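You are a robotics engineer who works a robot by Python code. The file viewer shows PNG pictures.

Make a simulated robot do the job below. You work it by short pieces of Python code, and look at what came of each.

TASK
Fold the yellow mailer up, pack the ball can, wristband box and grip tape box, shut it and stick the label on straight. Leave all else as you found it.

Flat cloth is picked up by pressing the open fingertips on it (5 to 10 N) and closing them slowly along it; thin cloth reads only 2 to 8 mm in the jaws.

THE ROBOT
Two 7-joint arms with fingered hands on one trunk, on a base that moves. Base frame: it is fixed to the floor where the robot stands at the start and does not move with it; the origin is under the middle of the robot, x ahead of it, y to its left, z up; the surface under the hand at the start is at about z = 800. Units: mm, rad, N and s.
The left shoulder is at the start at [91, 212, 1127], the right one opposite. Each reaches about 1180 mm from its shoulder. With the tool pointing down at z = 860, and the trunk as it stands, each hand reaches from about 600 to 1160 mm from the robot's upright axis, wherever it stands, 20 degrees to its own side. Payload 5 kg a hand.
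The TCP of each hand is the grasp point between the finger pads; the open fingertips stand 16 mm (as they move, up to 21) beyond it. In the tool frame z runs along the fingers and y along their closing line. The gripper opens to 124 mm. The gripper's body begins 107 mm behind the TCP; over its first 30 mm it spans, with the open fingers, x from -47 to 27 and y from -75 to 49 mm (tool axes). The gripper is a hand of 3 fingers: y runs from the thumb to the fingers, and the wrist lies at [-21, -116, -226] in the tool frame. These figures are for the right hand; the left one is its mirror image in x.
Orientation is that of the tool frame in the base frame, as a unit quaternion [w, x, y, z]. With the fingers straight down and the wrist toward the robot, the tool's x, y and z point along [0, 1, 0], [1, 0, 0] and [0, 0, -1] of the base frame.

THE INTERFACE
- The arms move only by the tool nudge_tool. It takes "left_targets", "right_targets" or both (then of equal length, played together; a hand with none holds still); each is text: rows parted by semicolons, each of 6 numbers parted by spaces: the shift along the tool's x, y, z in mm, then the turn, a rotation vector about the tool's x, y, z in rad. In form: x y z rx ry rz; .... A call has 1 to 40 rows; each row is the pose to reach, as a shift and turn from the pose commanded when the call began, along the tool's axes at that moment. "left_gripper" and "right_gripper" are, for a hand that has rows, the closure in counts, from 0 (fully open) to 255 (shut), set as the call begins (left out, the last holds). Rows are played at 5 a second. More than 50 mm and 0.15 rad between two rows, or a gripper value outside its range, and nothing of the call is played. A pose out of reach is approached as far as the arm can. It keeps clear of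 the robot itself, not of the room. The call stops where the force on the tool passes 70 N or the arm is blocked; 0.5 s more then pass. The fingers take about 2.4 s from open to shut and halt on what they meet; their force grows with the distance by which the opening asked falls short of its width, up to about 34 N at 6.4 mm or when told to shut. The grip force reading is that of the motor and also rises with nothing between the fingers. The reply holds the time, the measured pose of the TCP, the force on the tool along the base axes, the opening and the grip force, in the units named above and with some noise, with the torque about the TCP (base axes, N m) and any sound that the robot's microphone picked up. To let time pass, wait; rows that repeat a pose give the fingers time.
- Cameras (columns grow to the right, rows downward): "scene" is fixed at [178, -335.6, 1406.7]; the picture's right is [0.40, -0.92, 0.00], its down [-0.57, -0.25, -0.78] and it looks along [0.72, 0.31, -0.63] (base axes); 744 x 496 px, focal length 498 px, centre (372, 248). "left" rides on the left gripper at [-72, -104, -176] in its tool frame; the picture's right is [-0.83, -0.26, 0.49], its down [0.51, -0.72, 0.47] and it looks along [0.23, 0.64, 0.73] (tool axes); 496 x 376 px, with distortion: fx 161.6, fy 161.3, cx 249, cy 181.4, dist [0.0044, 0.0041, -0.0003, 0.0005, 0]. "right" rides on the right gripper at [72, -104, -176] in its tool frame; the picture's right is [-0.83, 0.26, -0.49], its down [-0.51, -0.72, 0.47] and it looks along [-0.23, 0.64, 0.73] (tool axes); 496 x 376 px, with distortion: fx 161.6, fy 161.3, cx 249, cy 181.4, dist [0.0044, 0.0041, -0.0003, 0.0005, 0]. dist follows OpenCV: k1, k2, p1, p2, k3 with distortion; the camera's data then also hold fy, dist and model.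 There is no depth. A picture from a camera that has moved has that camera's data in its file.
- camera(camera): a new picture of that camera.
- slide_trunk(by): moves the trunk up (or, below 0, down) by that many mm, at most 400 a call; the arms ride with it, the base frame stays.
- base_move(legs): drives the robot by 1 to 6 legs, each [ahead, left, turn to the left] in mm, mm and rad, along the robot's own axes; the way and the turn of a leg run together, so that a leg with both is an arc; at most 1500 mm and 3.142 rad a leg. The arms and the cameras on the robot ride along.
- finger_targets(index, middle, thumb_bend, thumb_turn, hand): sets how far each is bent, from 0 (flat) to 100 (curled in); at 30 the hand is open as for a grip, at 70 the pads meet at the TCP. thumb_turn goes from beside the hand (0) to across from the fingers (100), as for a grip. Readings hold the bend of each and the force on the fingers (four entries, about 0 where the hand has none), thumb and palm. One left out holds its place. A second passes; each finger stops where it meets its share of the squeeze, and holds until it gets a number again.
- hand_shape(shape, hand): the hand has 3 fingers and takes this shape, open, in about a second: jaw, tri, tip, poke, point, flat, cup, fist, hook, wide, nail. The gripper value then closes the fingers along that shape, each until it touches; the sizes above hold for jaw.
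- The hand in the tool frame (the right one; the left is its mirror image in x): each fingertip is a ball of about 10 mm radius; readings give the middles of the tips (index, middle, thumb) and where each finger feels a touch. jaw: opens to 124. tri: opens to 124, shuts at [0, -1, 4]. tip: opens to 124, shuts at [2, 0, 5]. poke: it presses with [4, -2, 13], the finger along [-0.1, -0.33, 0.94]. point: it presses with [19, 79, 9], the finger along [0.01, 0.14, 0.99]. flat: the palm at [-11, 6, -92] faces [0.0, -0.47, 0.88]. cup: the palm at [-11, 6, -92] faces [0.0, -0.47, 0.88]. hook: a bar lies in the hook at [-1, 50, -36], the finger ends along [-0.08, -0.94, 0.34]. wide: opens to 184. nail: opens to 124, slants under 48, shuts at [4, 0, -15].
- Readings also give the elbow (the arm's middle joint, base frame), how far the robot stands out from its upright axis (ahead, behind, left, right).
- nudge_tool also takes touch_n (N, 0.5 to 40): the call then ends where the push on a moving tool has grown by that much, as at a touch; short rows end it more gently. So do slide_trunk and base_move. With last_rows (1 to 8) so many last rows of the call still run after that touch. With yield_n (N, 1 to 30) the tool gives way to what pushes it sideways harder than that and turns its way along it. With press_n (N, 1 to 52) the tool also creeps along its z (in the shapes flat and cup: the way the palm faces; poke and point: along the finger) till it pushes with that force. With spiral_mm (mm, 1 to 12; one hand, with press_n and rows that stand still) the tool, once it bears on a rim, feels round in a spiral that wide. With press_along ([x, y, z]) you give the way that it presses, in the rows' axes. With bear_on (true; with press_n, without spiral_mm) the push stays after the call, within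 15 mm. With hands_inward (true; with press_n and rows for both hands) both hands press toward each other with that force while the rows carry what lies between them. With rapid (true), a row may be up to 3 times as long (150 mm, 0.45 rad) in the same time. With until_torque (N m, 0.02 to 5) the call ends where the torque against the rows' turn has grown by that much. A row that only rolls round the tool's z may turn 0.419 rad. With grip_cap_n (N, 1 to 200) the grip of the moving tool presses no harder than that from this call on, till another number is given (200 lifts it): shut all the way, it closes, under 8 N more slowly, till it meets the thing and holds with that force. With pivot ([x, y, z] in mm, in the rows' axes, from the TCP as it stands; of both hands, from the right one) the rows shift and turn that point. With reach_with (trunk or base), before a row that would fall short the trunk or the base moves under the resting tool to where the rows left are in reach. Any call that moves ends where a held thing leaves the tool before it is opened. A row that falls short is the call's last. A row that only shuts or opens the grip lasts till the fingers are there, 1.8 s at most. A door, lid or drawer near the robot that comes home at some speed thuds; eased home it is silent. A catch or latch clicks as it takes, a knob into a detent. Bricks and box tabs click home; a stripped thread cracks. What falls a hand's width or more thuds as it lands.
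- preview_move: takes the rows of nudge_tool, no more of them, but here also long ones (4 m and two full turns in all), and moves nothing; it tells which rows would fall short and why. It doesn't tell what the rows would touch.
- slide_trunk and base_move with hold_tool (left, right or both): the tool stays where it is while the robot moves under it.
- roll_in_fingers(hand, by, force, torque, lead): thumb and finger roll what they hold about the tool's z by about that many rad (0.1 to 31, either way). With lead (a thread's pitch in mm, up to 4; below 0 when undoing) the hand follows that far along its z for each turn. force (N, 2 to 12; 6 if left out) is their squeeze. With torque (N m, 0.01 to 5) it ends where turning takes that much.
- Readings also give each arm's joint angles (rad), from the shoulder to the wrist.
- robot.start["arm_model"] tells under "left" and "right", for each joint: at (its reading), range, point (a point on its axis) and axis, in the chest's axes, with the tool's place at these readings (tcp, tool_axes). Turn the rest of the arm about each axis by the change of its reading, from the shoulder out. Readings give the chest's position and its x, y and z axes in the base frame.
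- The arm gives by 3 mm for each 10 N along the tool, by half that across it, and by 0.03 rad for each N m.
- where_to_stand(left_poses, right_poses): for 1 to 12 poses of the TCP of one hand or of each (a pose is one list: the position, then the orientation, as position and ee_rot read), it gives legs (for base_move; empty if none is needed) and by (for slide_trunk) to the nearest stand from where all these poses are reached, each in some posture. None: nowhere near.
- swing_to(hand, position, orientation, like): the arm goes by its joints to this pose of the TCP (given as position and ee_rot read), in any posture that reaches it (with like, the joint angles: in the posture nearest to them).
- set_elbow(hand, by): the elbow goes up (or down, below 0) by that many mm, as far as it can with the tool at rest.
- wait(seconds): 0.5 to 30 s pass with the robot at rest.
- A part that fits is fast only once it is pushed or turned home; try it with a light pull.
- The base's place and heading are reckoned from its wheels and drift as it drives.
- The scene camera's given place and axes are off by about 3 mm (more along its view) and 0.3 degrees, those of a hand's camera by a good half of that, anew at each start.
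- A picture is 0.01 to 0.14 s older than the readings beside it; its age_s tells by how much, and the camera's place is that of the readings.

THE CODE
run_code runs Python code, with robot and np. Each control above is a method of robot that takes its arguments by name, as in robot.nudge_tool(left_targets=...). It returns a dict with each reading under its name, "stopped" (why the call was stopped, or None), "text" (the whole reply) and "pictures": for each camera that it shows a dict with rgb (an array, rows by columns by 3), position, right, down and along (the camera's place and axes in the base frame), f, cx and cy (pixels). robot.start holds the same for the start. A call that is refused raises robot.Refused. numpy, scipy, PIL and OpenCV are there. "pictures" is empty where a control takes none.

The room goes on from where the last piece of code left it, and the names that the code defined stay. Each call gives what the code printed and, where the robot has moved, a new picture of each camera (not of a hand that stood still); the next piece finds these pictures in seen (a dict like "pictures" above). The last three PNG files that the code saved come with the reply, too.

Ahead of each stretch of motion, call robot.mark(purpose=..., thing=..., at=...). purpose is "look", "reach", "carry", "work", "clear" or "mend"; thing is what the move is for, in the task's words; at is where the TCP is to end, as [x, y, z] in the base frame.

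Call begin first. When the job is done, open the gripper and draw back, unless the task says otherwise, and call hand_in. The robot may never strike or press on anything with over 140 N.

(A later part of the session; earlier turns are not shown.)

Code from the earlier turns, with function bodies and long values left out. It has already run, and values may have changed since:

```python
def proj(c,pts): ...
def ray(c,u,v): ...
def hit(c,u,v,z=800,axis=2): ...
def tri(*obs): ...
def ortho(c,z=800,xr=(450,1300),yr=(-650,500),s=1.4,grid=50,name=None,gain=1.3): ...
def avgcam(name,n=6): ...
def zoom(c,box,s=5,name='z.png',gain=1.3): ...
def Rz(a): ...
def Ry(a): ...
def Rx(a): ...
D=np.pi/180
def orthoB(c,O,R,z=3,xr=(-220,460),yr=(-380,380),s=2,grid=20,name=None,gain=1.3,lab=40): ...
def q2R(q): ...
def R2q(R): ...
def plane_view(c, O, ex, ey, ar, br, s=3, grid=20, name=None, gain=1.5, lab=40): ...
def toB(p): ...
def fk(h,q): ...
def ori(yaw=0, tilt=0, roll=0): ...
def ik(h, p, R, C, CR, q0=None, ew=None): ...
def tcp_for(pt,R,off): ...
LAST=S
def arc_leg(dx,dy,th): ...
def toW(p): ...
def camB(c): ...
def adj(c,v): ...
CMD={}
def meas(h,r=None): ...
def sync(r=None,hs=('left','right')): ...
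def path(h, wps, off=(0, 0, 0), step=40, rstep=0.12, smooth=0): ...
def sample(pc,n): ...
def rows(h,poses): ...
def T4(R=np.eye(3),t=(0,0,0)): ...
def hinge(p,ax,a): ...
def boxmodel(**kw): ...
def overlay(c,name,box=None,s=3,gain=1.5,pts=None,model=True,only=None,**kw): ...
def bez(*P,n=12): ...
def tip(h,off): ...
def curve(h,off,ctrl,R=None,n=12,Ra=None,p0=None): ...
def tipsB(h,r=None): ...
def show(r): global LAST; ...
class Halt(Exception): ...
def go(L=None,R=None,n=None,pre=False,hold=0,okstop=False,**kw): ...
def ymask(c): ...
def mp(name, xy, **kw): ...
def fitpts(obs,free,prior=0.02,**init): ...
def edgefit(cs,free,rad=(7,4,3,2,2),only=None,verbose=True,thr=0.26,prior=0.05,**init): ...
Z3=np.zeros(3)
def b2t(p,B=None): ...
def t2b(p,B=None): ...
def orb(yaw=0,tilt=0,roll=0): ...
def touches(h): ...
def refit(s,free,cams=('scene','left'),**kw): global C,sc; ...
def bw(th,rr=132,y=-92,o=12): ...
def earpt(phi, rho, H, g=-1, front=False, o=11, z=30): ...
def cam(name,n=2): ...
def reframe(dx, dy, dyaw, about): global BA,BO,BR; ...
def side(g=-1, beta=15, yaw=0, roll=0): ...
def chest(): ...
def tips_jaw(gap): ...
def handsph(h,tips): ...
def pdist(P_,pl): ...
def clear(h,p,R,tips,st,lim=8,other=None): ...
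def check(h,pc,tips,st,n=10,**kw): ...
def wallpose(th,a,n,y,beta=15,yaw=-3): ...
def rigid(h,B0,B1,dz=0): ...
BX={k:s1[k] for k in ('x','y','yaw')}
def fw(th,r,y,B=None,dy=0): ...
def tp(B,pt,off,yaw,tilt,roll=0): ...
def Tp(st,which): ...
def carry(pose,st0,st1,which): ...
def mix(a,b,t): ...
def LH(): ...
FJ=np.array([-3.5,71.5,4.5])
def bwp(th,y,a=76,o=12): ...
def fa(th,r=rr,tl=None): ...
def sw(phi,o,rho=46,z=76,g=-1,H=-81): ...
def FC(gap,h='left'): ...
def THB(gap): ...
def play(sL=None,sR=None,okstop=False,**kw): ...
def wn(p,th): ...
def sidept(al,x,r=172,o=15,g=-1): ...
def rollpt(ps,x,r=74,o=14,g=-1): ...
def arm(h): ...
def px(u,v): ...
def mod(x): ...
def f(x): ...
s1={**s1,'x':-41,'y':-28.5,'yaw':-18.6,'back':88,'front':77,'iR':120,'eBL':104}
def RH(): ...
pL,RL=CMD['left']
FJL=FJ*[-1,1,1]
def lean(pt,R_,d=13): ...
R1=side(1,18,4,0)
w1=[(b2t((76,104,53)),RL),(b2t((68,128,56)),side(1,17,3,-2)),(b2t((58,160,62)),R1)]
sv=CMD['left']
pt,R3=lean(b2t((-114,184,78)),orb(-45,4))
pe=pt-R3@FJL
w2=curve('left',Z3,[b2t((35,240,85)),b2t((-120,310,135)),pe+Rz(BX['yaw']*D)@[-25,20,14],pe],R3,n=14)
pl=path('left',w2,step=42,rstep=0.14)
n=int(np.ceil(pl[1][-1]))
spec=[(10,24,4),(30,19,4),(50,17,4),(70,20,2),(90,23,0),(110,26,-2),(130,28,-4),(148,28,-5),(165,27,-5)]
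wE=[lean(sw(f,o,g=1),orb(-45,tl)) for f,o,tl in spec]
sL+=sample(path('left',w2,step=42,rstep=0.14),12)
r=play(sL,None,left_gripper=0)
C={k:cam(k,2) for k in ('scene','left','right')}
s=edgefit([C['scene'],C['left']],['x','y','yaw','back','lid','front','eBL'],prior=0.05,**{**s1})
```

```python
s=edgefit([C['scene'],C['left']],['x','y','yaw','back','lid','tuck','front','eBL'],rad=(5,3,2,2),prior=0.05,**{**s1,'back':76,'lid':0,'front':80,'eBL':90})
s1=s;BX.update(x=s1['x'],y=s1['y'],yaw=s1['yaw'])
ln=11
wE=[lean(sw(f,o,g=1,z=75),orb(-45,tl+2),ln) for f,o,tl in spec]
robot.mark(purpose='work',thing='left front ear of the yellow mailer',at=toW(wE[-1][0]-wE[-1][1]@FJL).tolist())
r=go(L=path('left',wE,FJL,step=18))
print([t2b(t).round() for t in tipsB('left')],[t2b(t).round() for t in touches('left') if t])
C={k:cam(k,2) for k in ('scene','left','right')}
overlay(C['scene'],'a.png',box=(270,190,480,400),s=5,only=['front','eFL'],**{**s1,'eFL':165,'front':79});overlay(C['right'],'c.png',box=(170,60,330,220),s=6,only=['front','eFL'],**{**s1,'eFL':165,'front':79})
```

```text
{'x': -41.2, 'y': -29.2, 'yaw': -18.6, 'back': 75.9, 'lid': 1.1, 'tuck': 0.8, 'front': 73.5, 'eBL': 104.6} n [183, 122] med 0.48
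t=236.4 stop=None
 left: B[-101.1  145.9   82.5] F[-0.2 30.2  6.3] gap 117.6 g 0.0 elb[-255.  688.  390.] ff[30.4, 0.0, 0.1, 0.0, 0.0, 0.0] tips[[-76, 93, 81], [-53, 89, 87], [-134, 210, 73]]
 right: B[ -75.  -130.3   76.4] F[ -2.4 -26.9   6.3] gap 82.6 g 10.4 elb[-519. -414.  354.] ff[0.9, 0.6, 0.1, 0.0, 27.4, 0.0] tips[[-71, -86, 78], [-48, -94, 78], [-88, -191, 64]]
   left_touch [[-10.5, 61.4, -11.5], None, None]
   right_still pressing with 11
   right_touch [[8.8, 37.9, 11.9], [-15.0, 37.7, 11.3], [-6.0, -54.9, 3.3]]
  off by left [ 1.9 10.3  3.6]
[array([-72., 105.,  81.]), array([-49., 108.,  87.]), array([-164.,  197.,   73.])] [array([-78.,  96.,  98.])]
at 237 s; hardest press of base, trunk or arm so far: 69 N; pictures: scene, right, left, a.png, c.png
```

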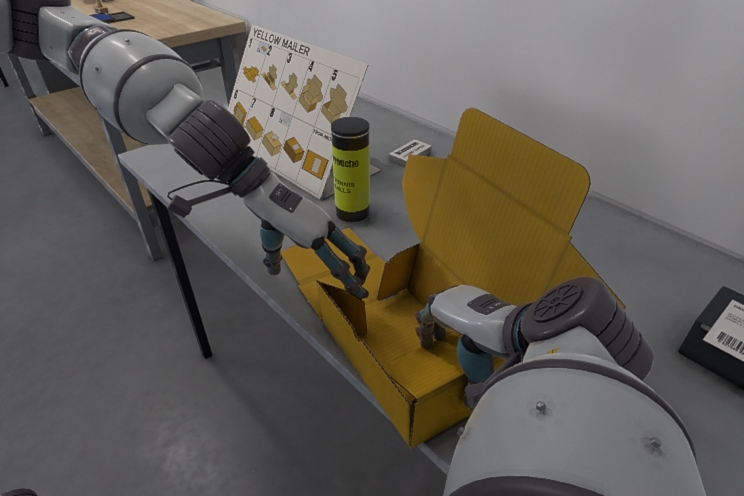

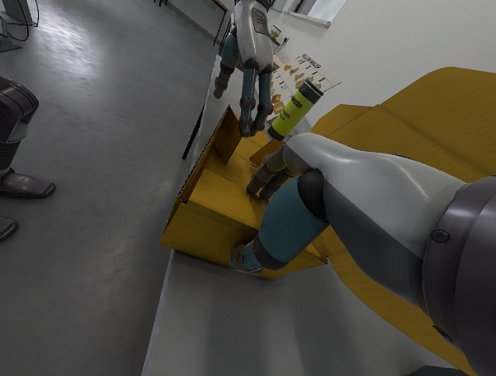

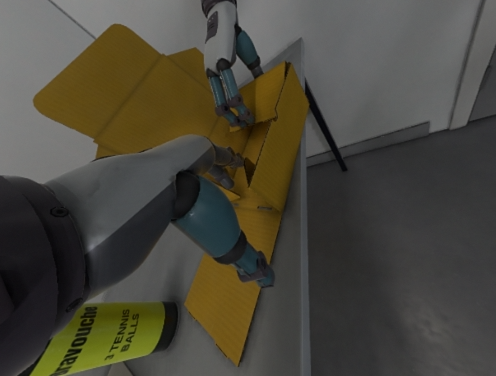

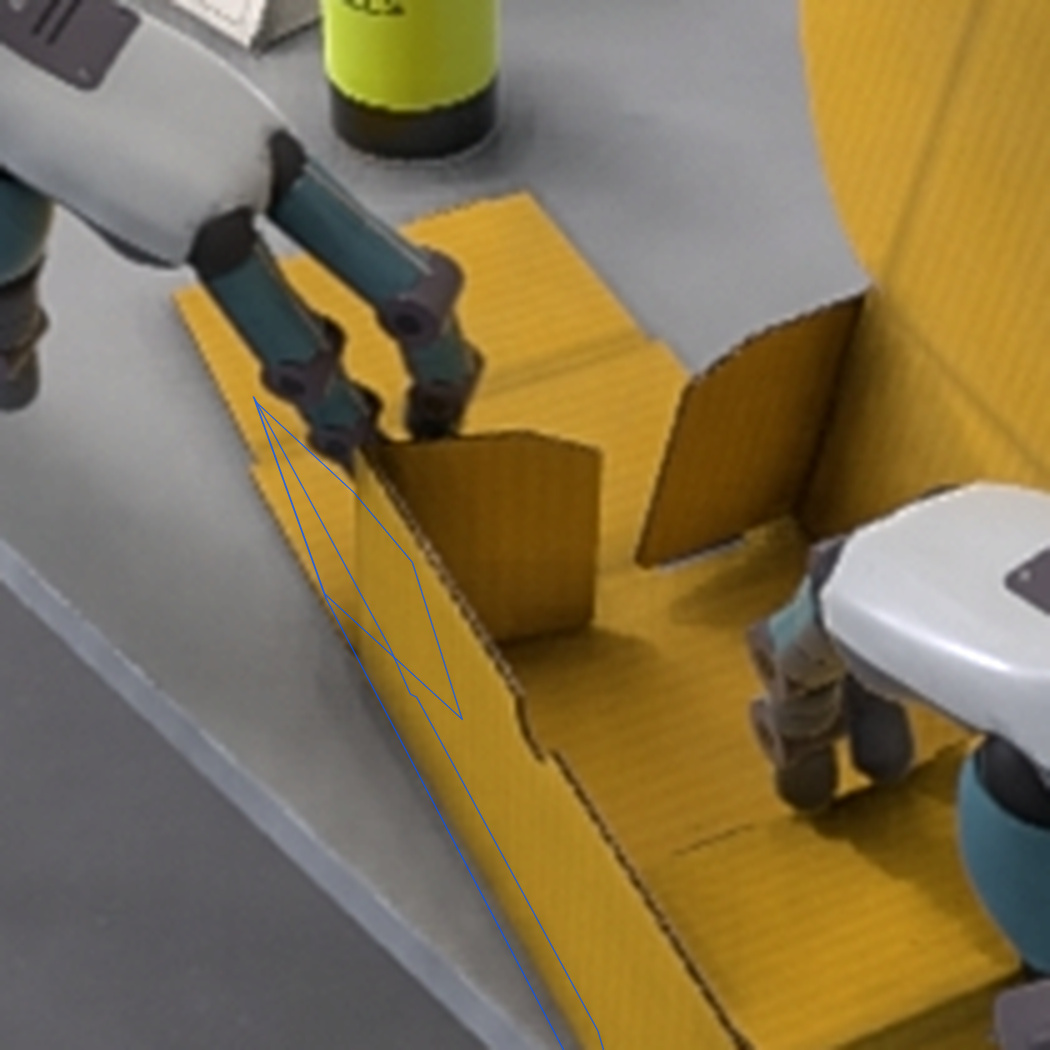

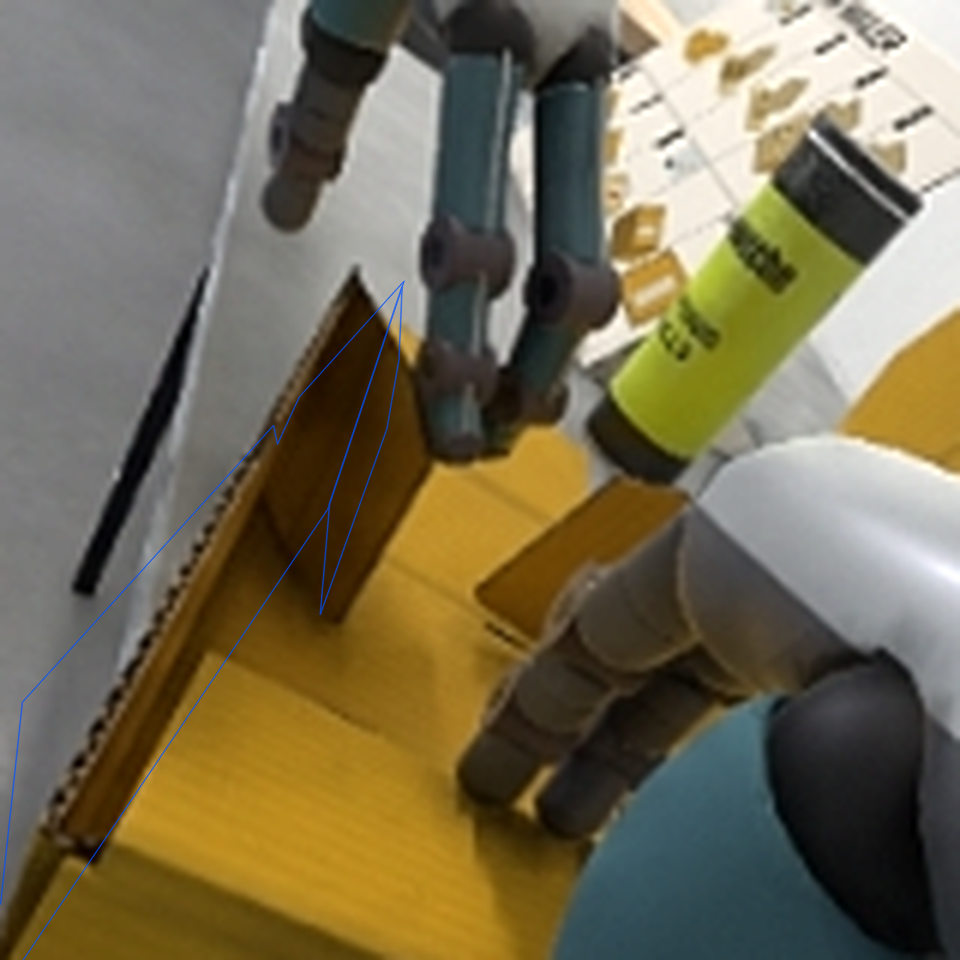

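```python
r=robot.wait(seconds=0.5);show(r)
C={k:cam(k,2) for k in ('scene','left','right')}
best=None
for yw in (-16,-13,-10):
    s=edgefit([C[k] for k in C],['x','y','yaw','back','lid','tuck','front','eBL','eFL','sR','iR'],rad=(12,9,7,4,3,2,2),prior=0.03,**{**s1,'yaw':yw,'x':-52,'y':-50,'back':80,'front':88,'eFL':120,'eBL':90,'iR':125})
overlay(C['scene'],'a.png',box=(250,90,700,496),s=3,**s);overlay(C['left'],'b.png',s=2,**s);overlay(C['right'],'c.png',s=2,**s)
```

```text
t=237.6 stop=None
 left: B[-103.3  136.    81.1] F[ 1.1 -0.3  1.4] gap 115.5 g 0.1 elb[-250.  678.  393.] ff[1.1, 0.0, 0.0, 0.1, 0.1, 0.0] tips[[-80, 61, 83], [-57, 79, 86], [-134, 201, 73]]
 right: B[ -74.  -119.4   72. ] F[-2.  -2.3  6.2] gap 76.2 g 3.6 elb[-515. -413.  350.] ff[3.6, 5.9, 0.0, 0.0, 7.2, 0.0] tips[[-68, -75, 75], [-45, -78, 76], [-86, -169, 59]]
   left_mean force [0.4, -0.36, 0.76]
   left_touch [[-22.8, 70.7, -13.3], None, None]
   right_mean force [-2.3, -2.24, 7.21]
   right_still pressing with 11
   right_touch [[8.9, 40.4, 10.3], [-18.8, 46.8, 14.4], [-3.0, -44.0, 4.5]]
{'x': -58.1, 'y': -37.5, 'yaw': -11.4, 'back': 77.6, 'lid': -1.4, 'tuck': 5.3, 'front': 78.7, 'eBL': 55.6, 'eFL': 83.1, 'sR': 86.7, 'iR': 167.1} n [130, 123, 98] med 0.52
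{'x': -58.0, 'y': -37.4, 'yaw': -11.5, 'back': 77.3, 'lid': -0.7, 'tuck': 4.8, 'front': 78.6, 'eBL': 101.1, 'eFL': 124.3, 'sR': 86.9, 'iR': 125.1} n [132, 127, 99] med 0.5
{'x': -58.0, 'y': -37.4, 'yaw': -11.4, 'back': 77.2, 'lid': -0.7, 'tuck': 4.9, 'front': 78.6, 'eBL': 101.1, 'eFL': 124.3, 'sR': 86.9, 'iR': 125.1} n [132, 129, 98] med 0.5
at 238 s; hardest press of base, trunk or arm so far: 69 N; pictures: scene, right, a.png, b.png, c.png
```

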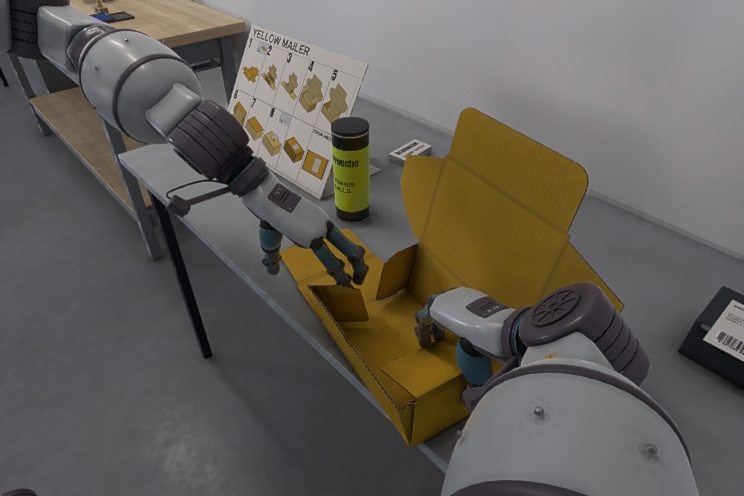

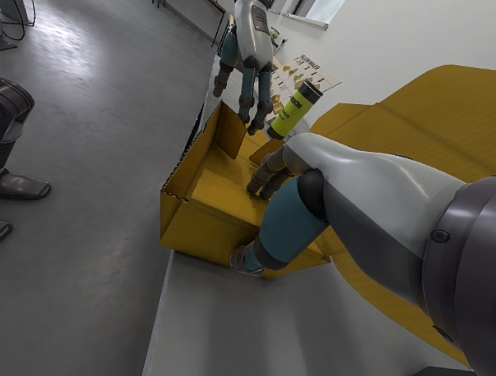

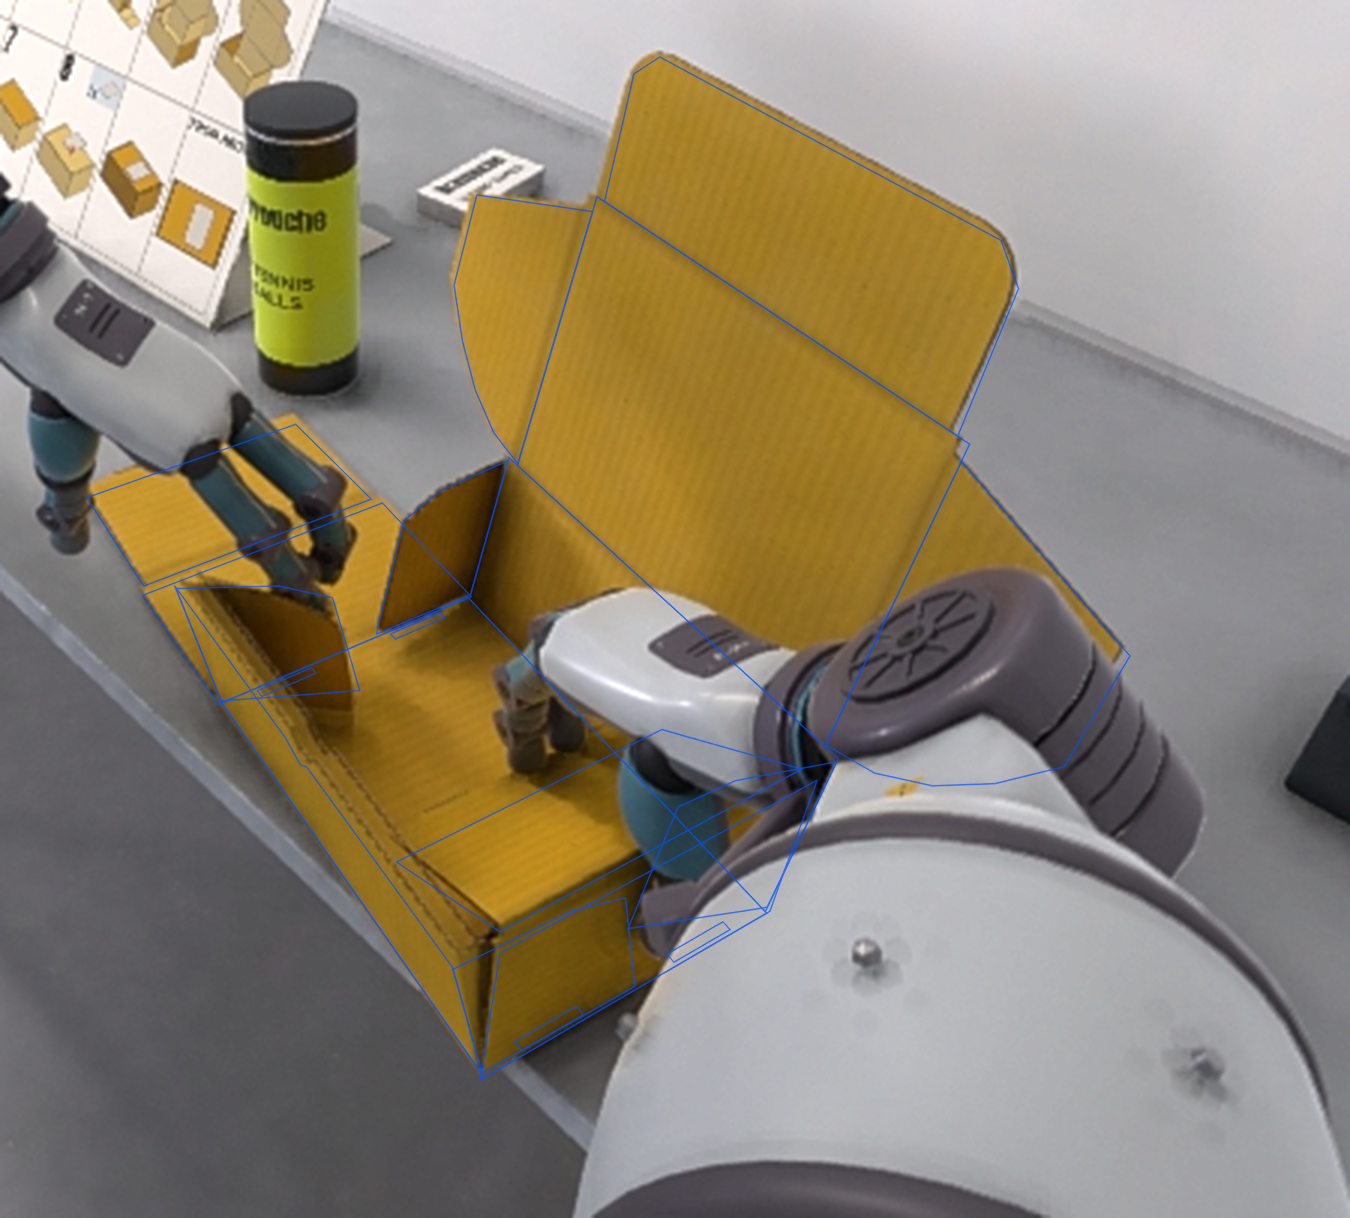

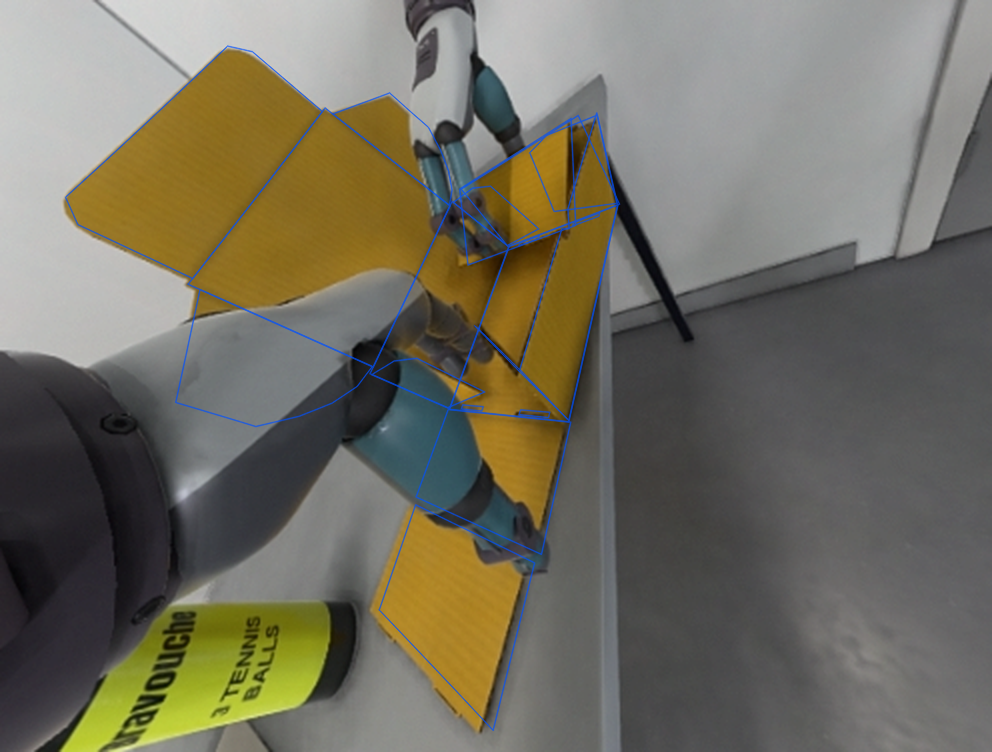

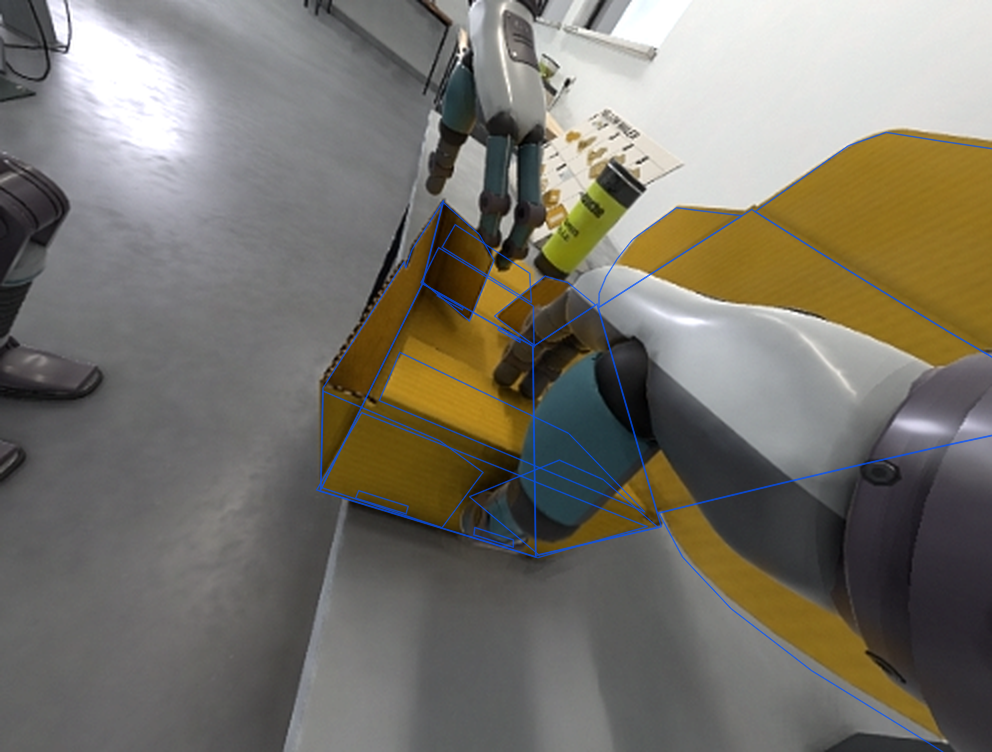

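```python
s1=s;BX.update(x=s['x'],y=s['y'],yaw=s['yaw'])
sync(None,['right']);print([t2b(t).round() for t in tipsB('right')],[t2b(t).round() for t in tipsB('left')])
R_=orb(88,12)
w=[(b2t((6,-42,85))-R_@FC(72,'right'),R_),(b2t((4,-52,92))-R_@FC(64,'right'),R_),(b2t((3,-59,93))-R_@FC(60,'right'),R_),(b2t((3,-59,89))-R_@FC(60,'right'),R_)]
robot.mark(purpose='mend',thing='right inner wall of the yellow mailer',at=toW(w[-1][0]).tolist())
r=play(None,w,right_gripper=128,okstop=True)
print([t2b(t).round() for t in tipsB('right')])
C={k:cam(k,1) for k in ('scene','left','right')}
s=edgefit([C[k] for k in C],['x','y','yaw','back','lid','front','eBL','eFL','sR','iR'],rad=(7,4,3,2,2),prior=0.03,**{**s1,'iR':112})
overlay(C['scene'],'a.png',box=(270,200,560,470),s=4,**s);overlay(C['left'],'b.png',box=(150,30,350,260),s=5,model=False)
```

```text
[array([ -3., -39.,  75.]), array([ 21., -38.,  76.]), array([  -2., -134.,   59.])] [array([-41.,  93.,  83.]), array([-22., 114.,  86.]), array([-122.,  218.,   73.])]
t=240.7 stop=None
 left: B[-103.1  136.2   80.6] F[0.2 0.4 0. ] gap 117.2 g 0.1 elb[-250.  678.  393.] ff[0.4, 0.0, 0.0, 0.0, 0.1, 0.0] tips[[-80, 70, 80], [-56, 79, 85], [-134, 201, 72]]
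 right: B[ -81.8 -136.5   84.6] F[0.6 0.3 0.1] gap 68.4 g 33.9 elb[-517. -417.  353.] ff[14.0, 19.0, 0.0, 0.0, 27.9, 0.1] tips[[-82, -97, 88], [-55, -93, 89], [-88, -183, 71]]
   left_touch [[-14.0, 79.5, 9.8], None, None]
   right_touch [[5.8, 37.6, 12.9], [-19.2, 46.9, 17.3], [-5.5, -40.8, 5.5]]
  off by right [-1.9 -1.4 -5.9]
[array([-12., -64.,  88.]), array([ 14., -54.,  89.]), array([  -0., -149.,   71.])]
{'x': -57.5, 'y': -40.2, 'yaw': -7.1, 'back': 77.7, 'lid': -6.1, 'front': 67.8, 'eBL': 95.8, 'eFL': 110.1, 'sR': 80.8, 'iR': 116.9} n [101, 94, 39] med 0.49
at 241 s; hardest press of base, trunk or arm so far: 69 N; pictures: scene, right, a.png, b.png
```

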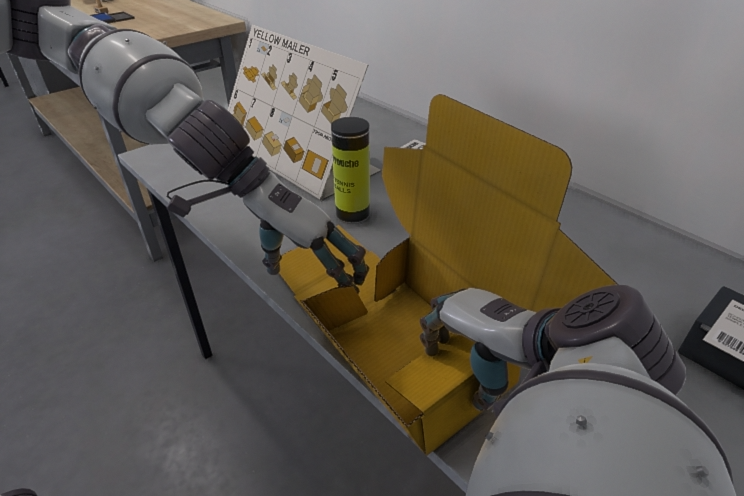

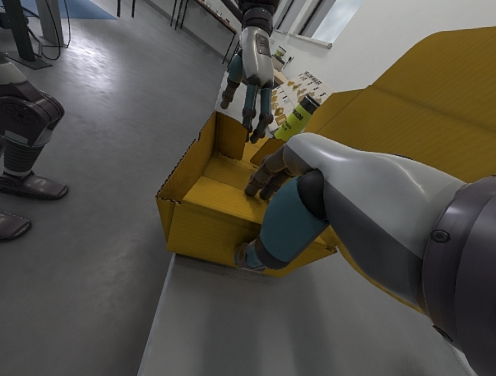

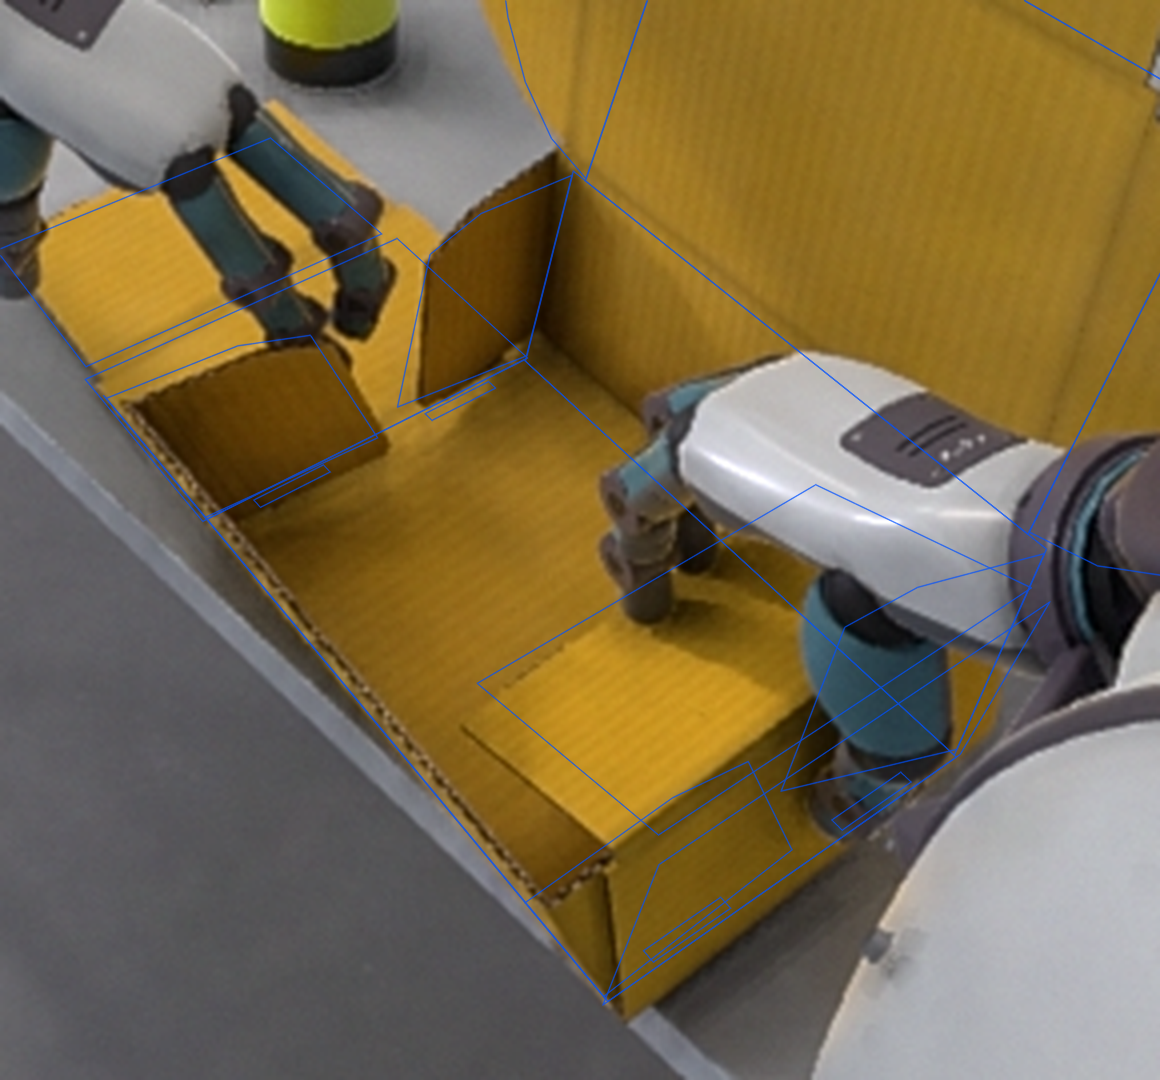

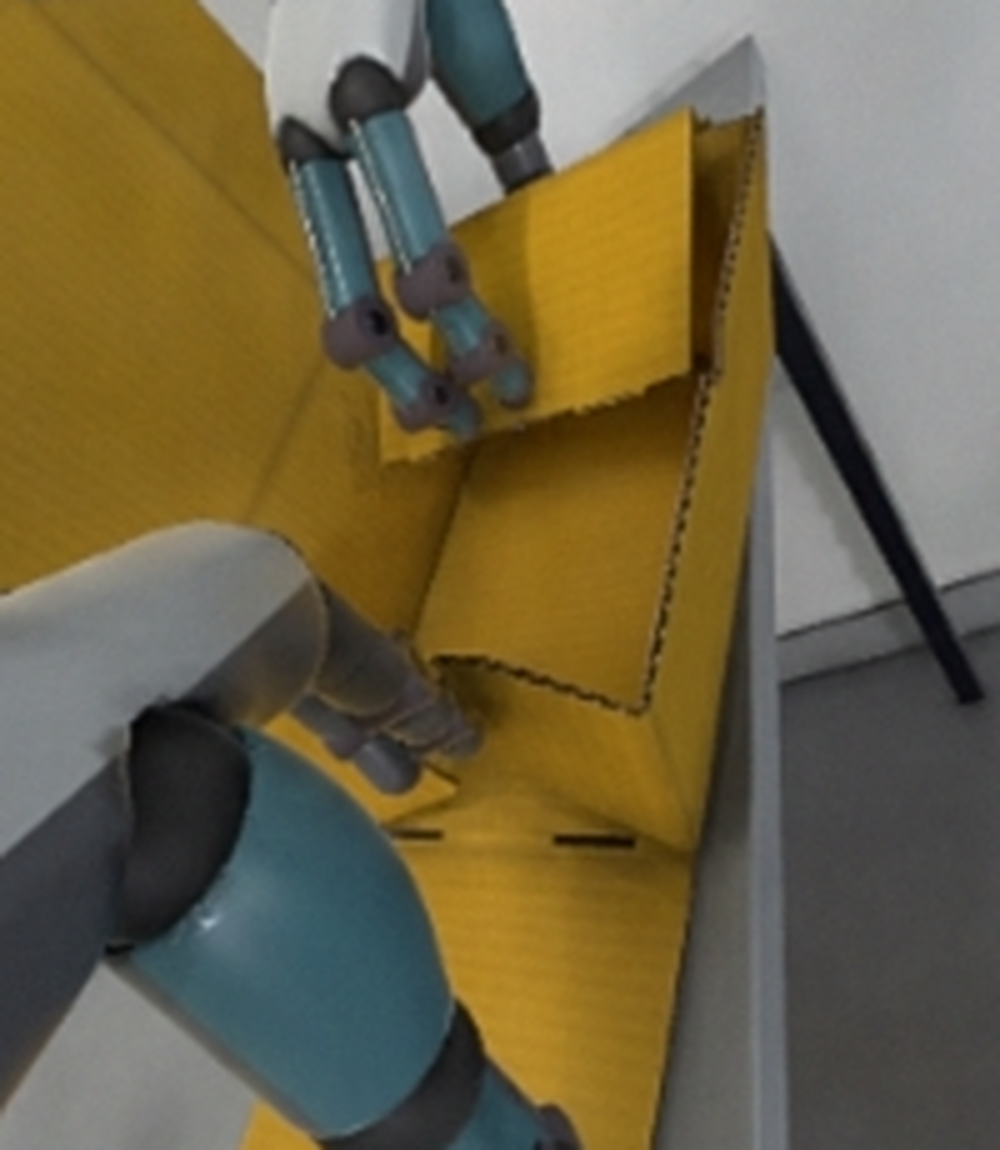

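```python
C={k:cam(k,2) for k in ('scene','left','right')}
s=edgefit([C[k] for k in C],['x','y','z','pitch','roll','yaw','back','lid','tuck','front','eBL','eFL','sR','iR'],rad=(12,9,7,4,3,2,2),prior=0.03,**{**s1,'iR':116,'sR':89,'yaw':-7,'x':-62,'y':-48,'pitch':-6,'z':8,'front':78,'back':77,'lid':0,'eFL':105})
overlay(C['scene'],'a.png',box=(250,90,700,496),s=3,**s);overlay(C['left'],'b.png',s=2,**s);overlay(C['right'],'c.png',s=2,**s)
```

```text
{'x': -58.2, 'y': -51.2, 'z': 11.7, 'pitch': -11.5, 'roll': -1.1, 'yaw': -7.6, 'back': 76.8, 'lid': -3.2, 'tuck': 2.4, 'front': 79.4, 'eBL': 84.0, 'eFL': 100.9, 'sR': 85.0, 'iR': 120.5} n [157, 124, 107] med 0.49
at 244 s; hardest press of base, trunk or arm so far: 69 N; pictures: a.png, b.png, c.png
```

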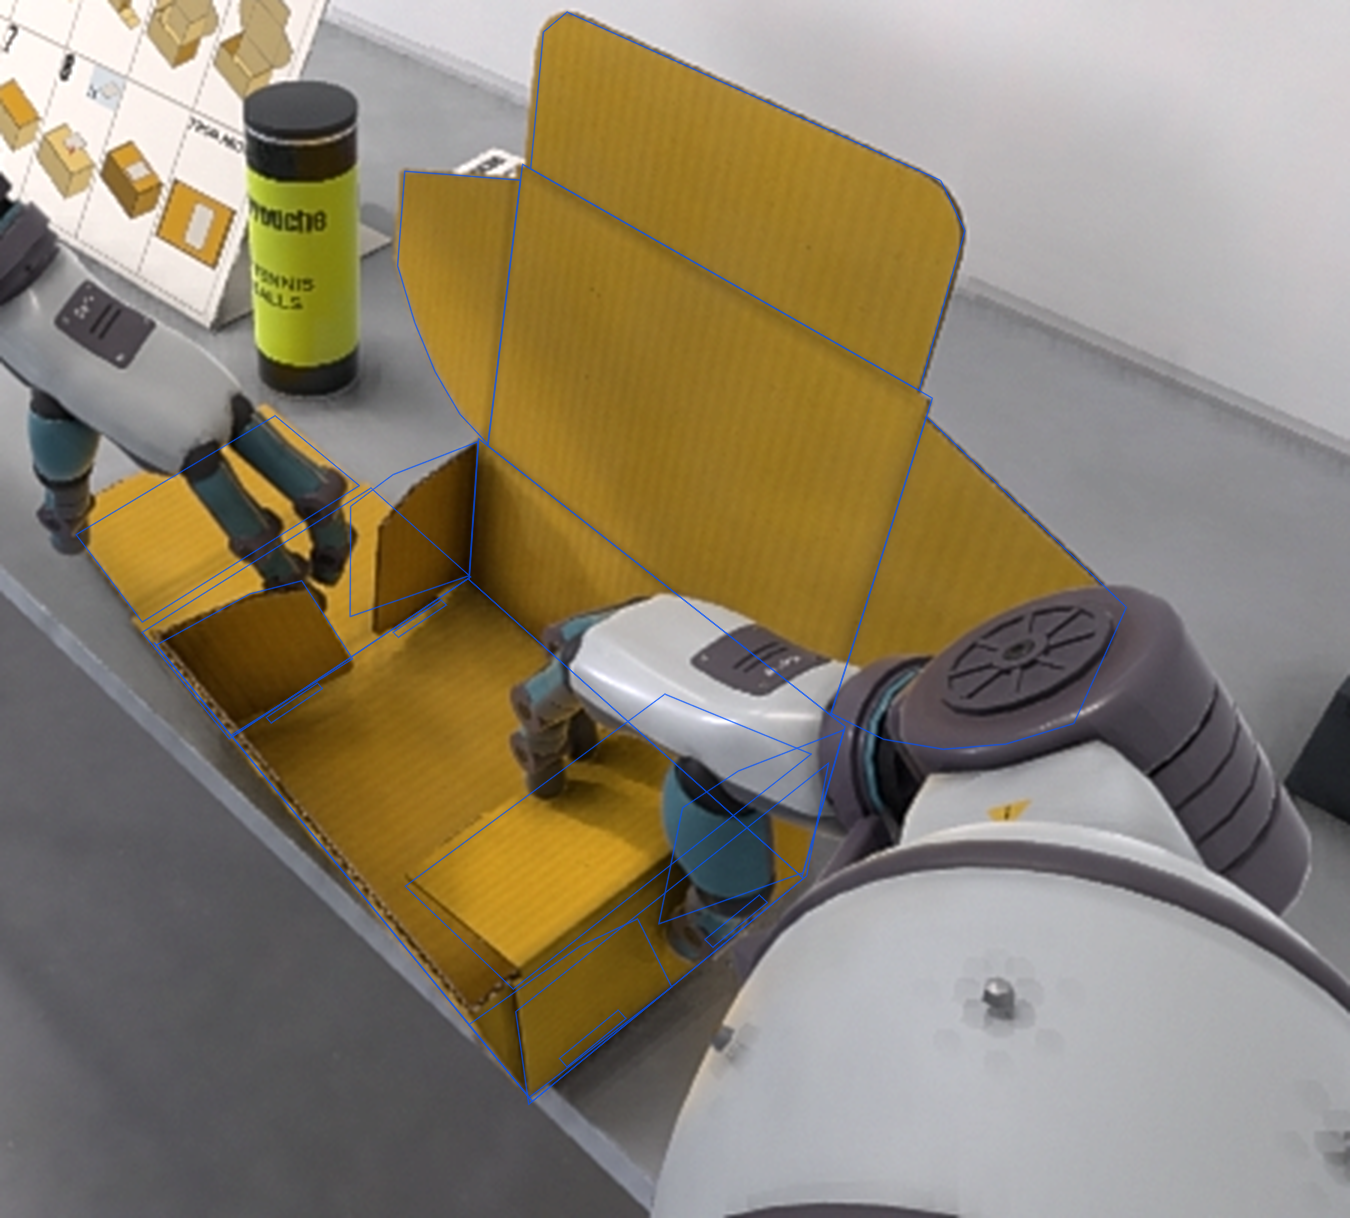

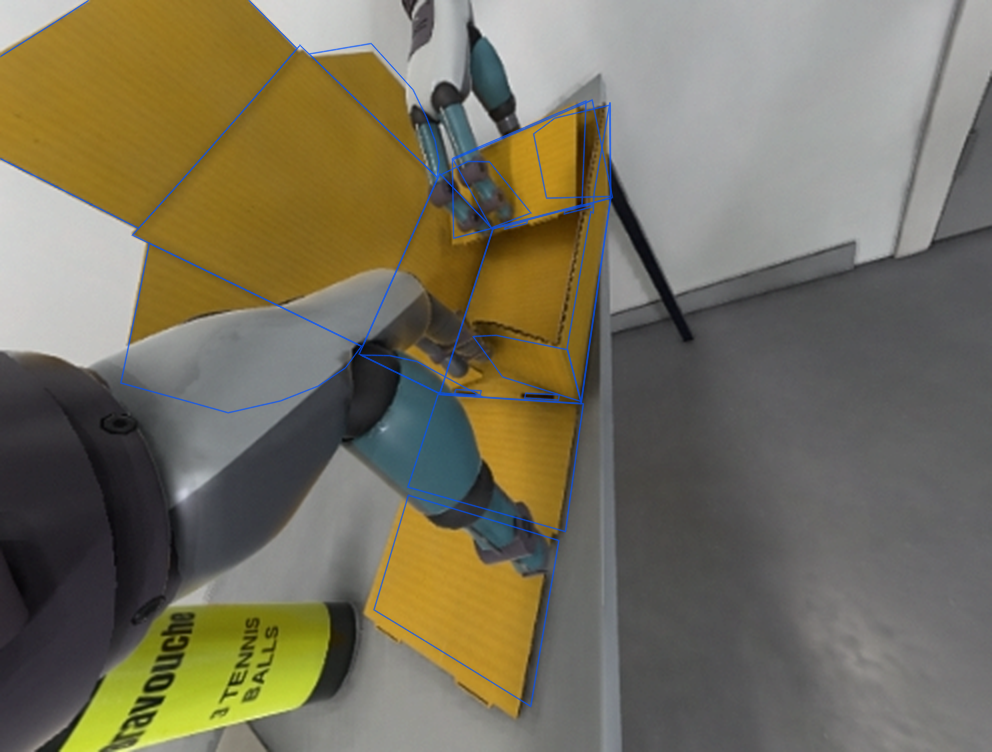

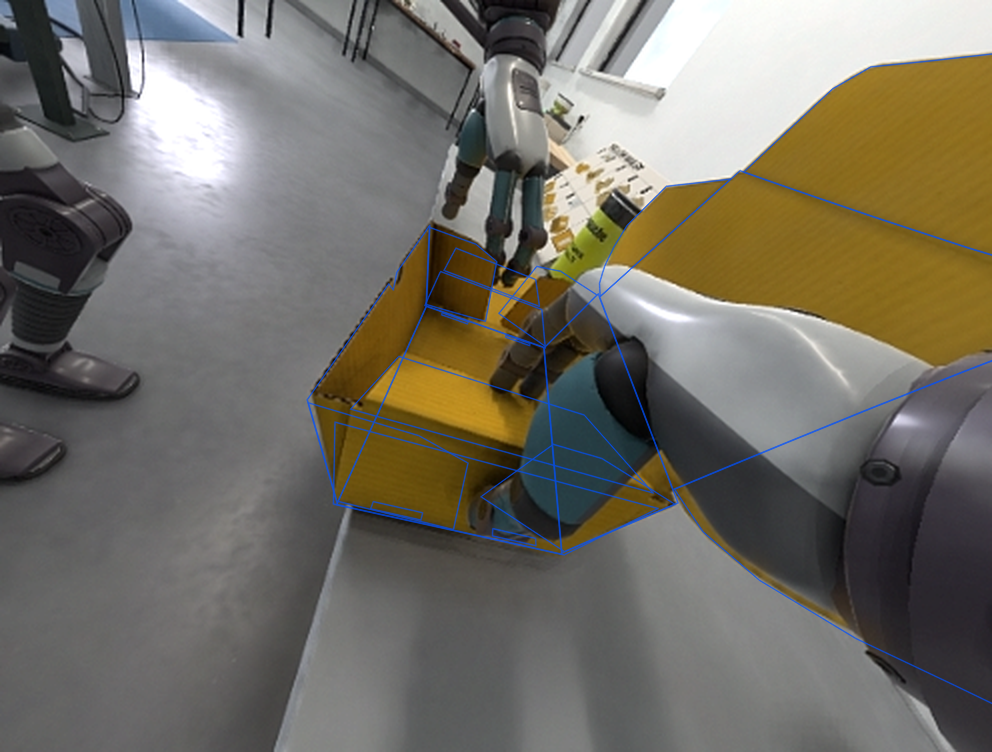

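```python
C={k:cam(k,3) for k in ('scene','left','right')};sc=C['scene']
overlay(sc,'a.png',(100,100,620,496),2.4,**s)
overlay(C['left'],'b.png',None,2.2,model=False)
overlay(C['right'],'c.png',None,2.2,model=False)
print(LAST['text'] if isinstance(LAST,dict) and 'text' in LAST else LAST.keys())
```

```text
clock: 240.7
left_position: [679.6, -13.9, 880.6]
left_ee_rot: [0.04, 0.996, 0.02, 0.071]
left_force: [0.3, 0.3, 0.0]
left_ft_torque: [0.0, 0.01, 0.06]
left_finger_gap: 117.2
left_gripper_force: 0.1
left_shape: jaw
left_bend: [31.0, 30.0, 34.0, 97.0]
left_finger forces: [0.4, 0.0, 0.0, 0.0, 0.1, 0.0]
left_fingertips: [[-9.2, 69.0, 5.4], [16.6, 71.9, 4.0], [0.0, -72.3, 2.3]]
left_touch: [[-14.0, 79.5, 9.8], -, -]
left_joint angles: [1.792, 0.593, -1.761, 2.005, 0.794, -0.77, 0.567]
left_elbow: [766.1, 540.7, 1193.2]
right_position: [588.1, -271.7, 884.6]
right_ee_rot: [0.035, 0.322, 0.94, 0.102]
right_force: [0.7, 0.0, 0.1]
right_ft_torque: [0.16, 0.03, -0.06]
right_finger_gap: 68.4
right_gripper_force: 33.9
right_shape: jaw
right_bend: [52.0, 45.0, 47.0, 100.0]
right_finger forces: [14.0, 19.0, 0.0, 0.0, 27.9, 0.1]
right_fingertips: [[9.9, 37.8, 4.8], [-15.7, 48.2, 5.8], [-5.5, -48.3, 2.9]]
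right_touch: [[5.8, 37.6, 12.9], [-19.2, 46.9, 17.3], [-5.5, -40.8, 5.5]]
right_joint angles: [1.208, 1.206, -0.993, 1.634, -1.012, 1.031, 1.869]
right_elbow: [76.7, -351.4, 1152.6]
right joints allow a turn about the tool's z of: [0.698, -5.236]
trunk travel left (down, up): [-468.0, 96.0]
robot x, y, heading: [148.0, 329.6, -0.433]
stands out: [695.0, 260.0, 531.0, 731.0]
chest position: [190.3, 312.0, 1286.5]
chest axes: [[0.8303, -0.3866, -0.4014], [0.4221, 0.9066, 0.0], [0.3639, -0.1695, 0.9159]]
hardest press of base, trunk or arm so far: 69 N
stops so far: 3
at 247 s; hardest press of base, trunk or arm so far: 69 N; pictures: a.png, b.png, c.png
```

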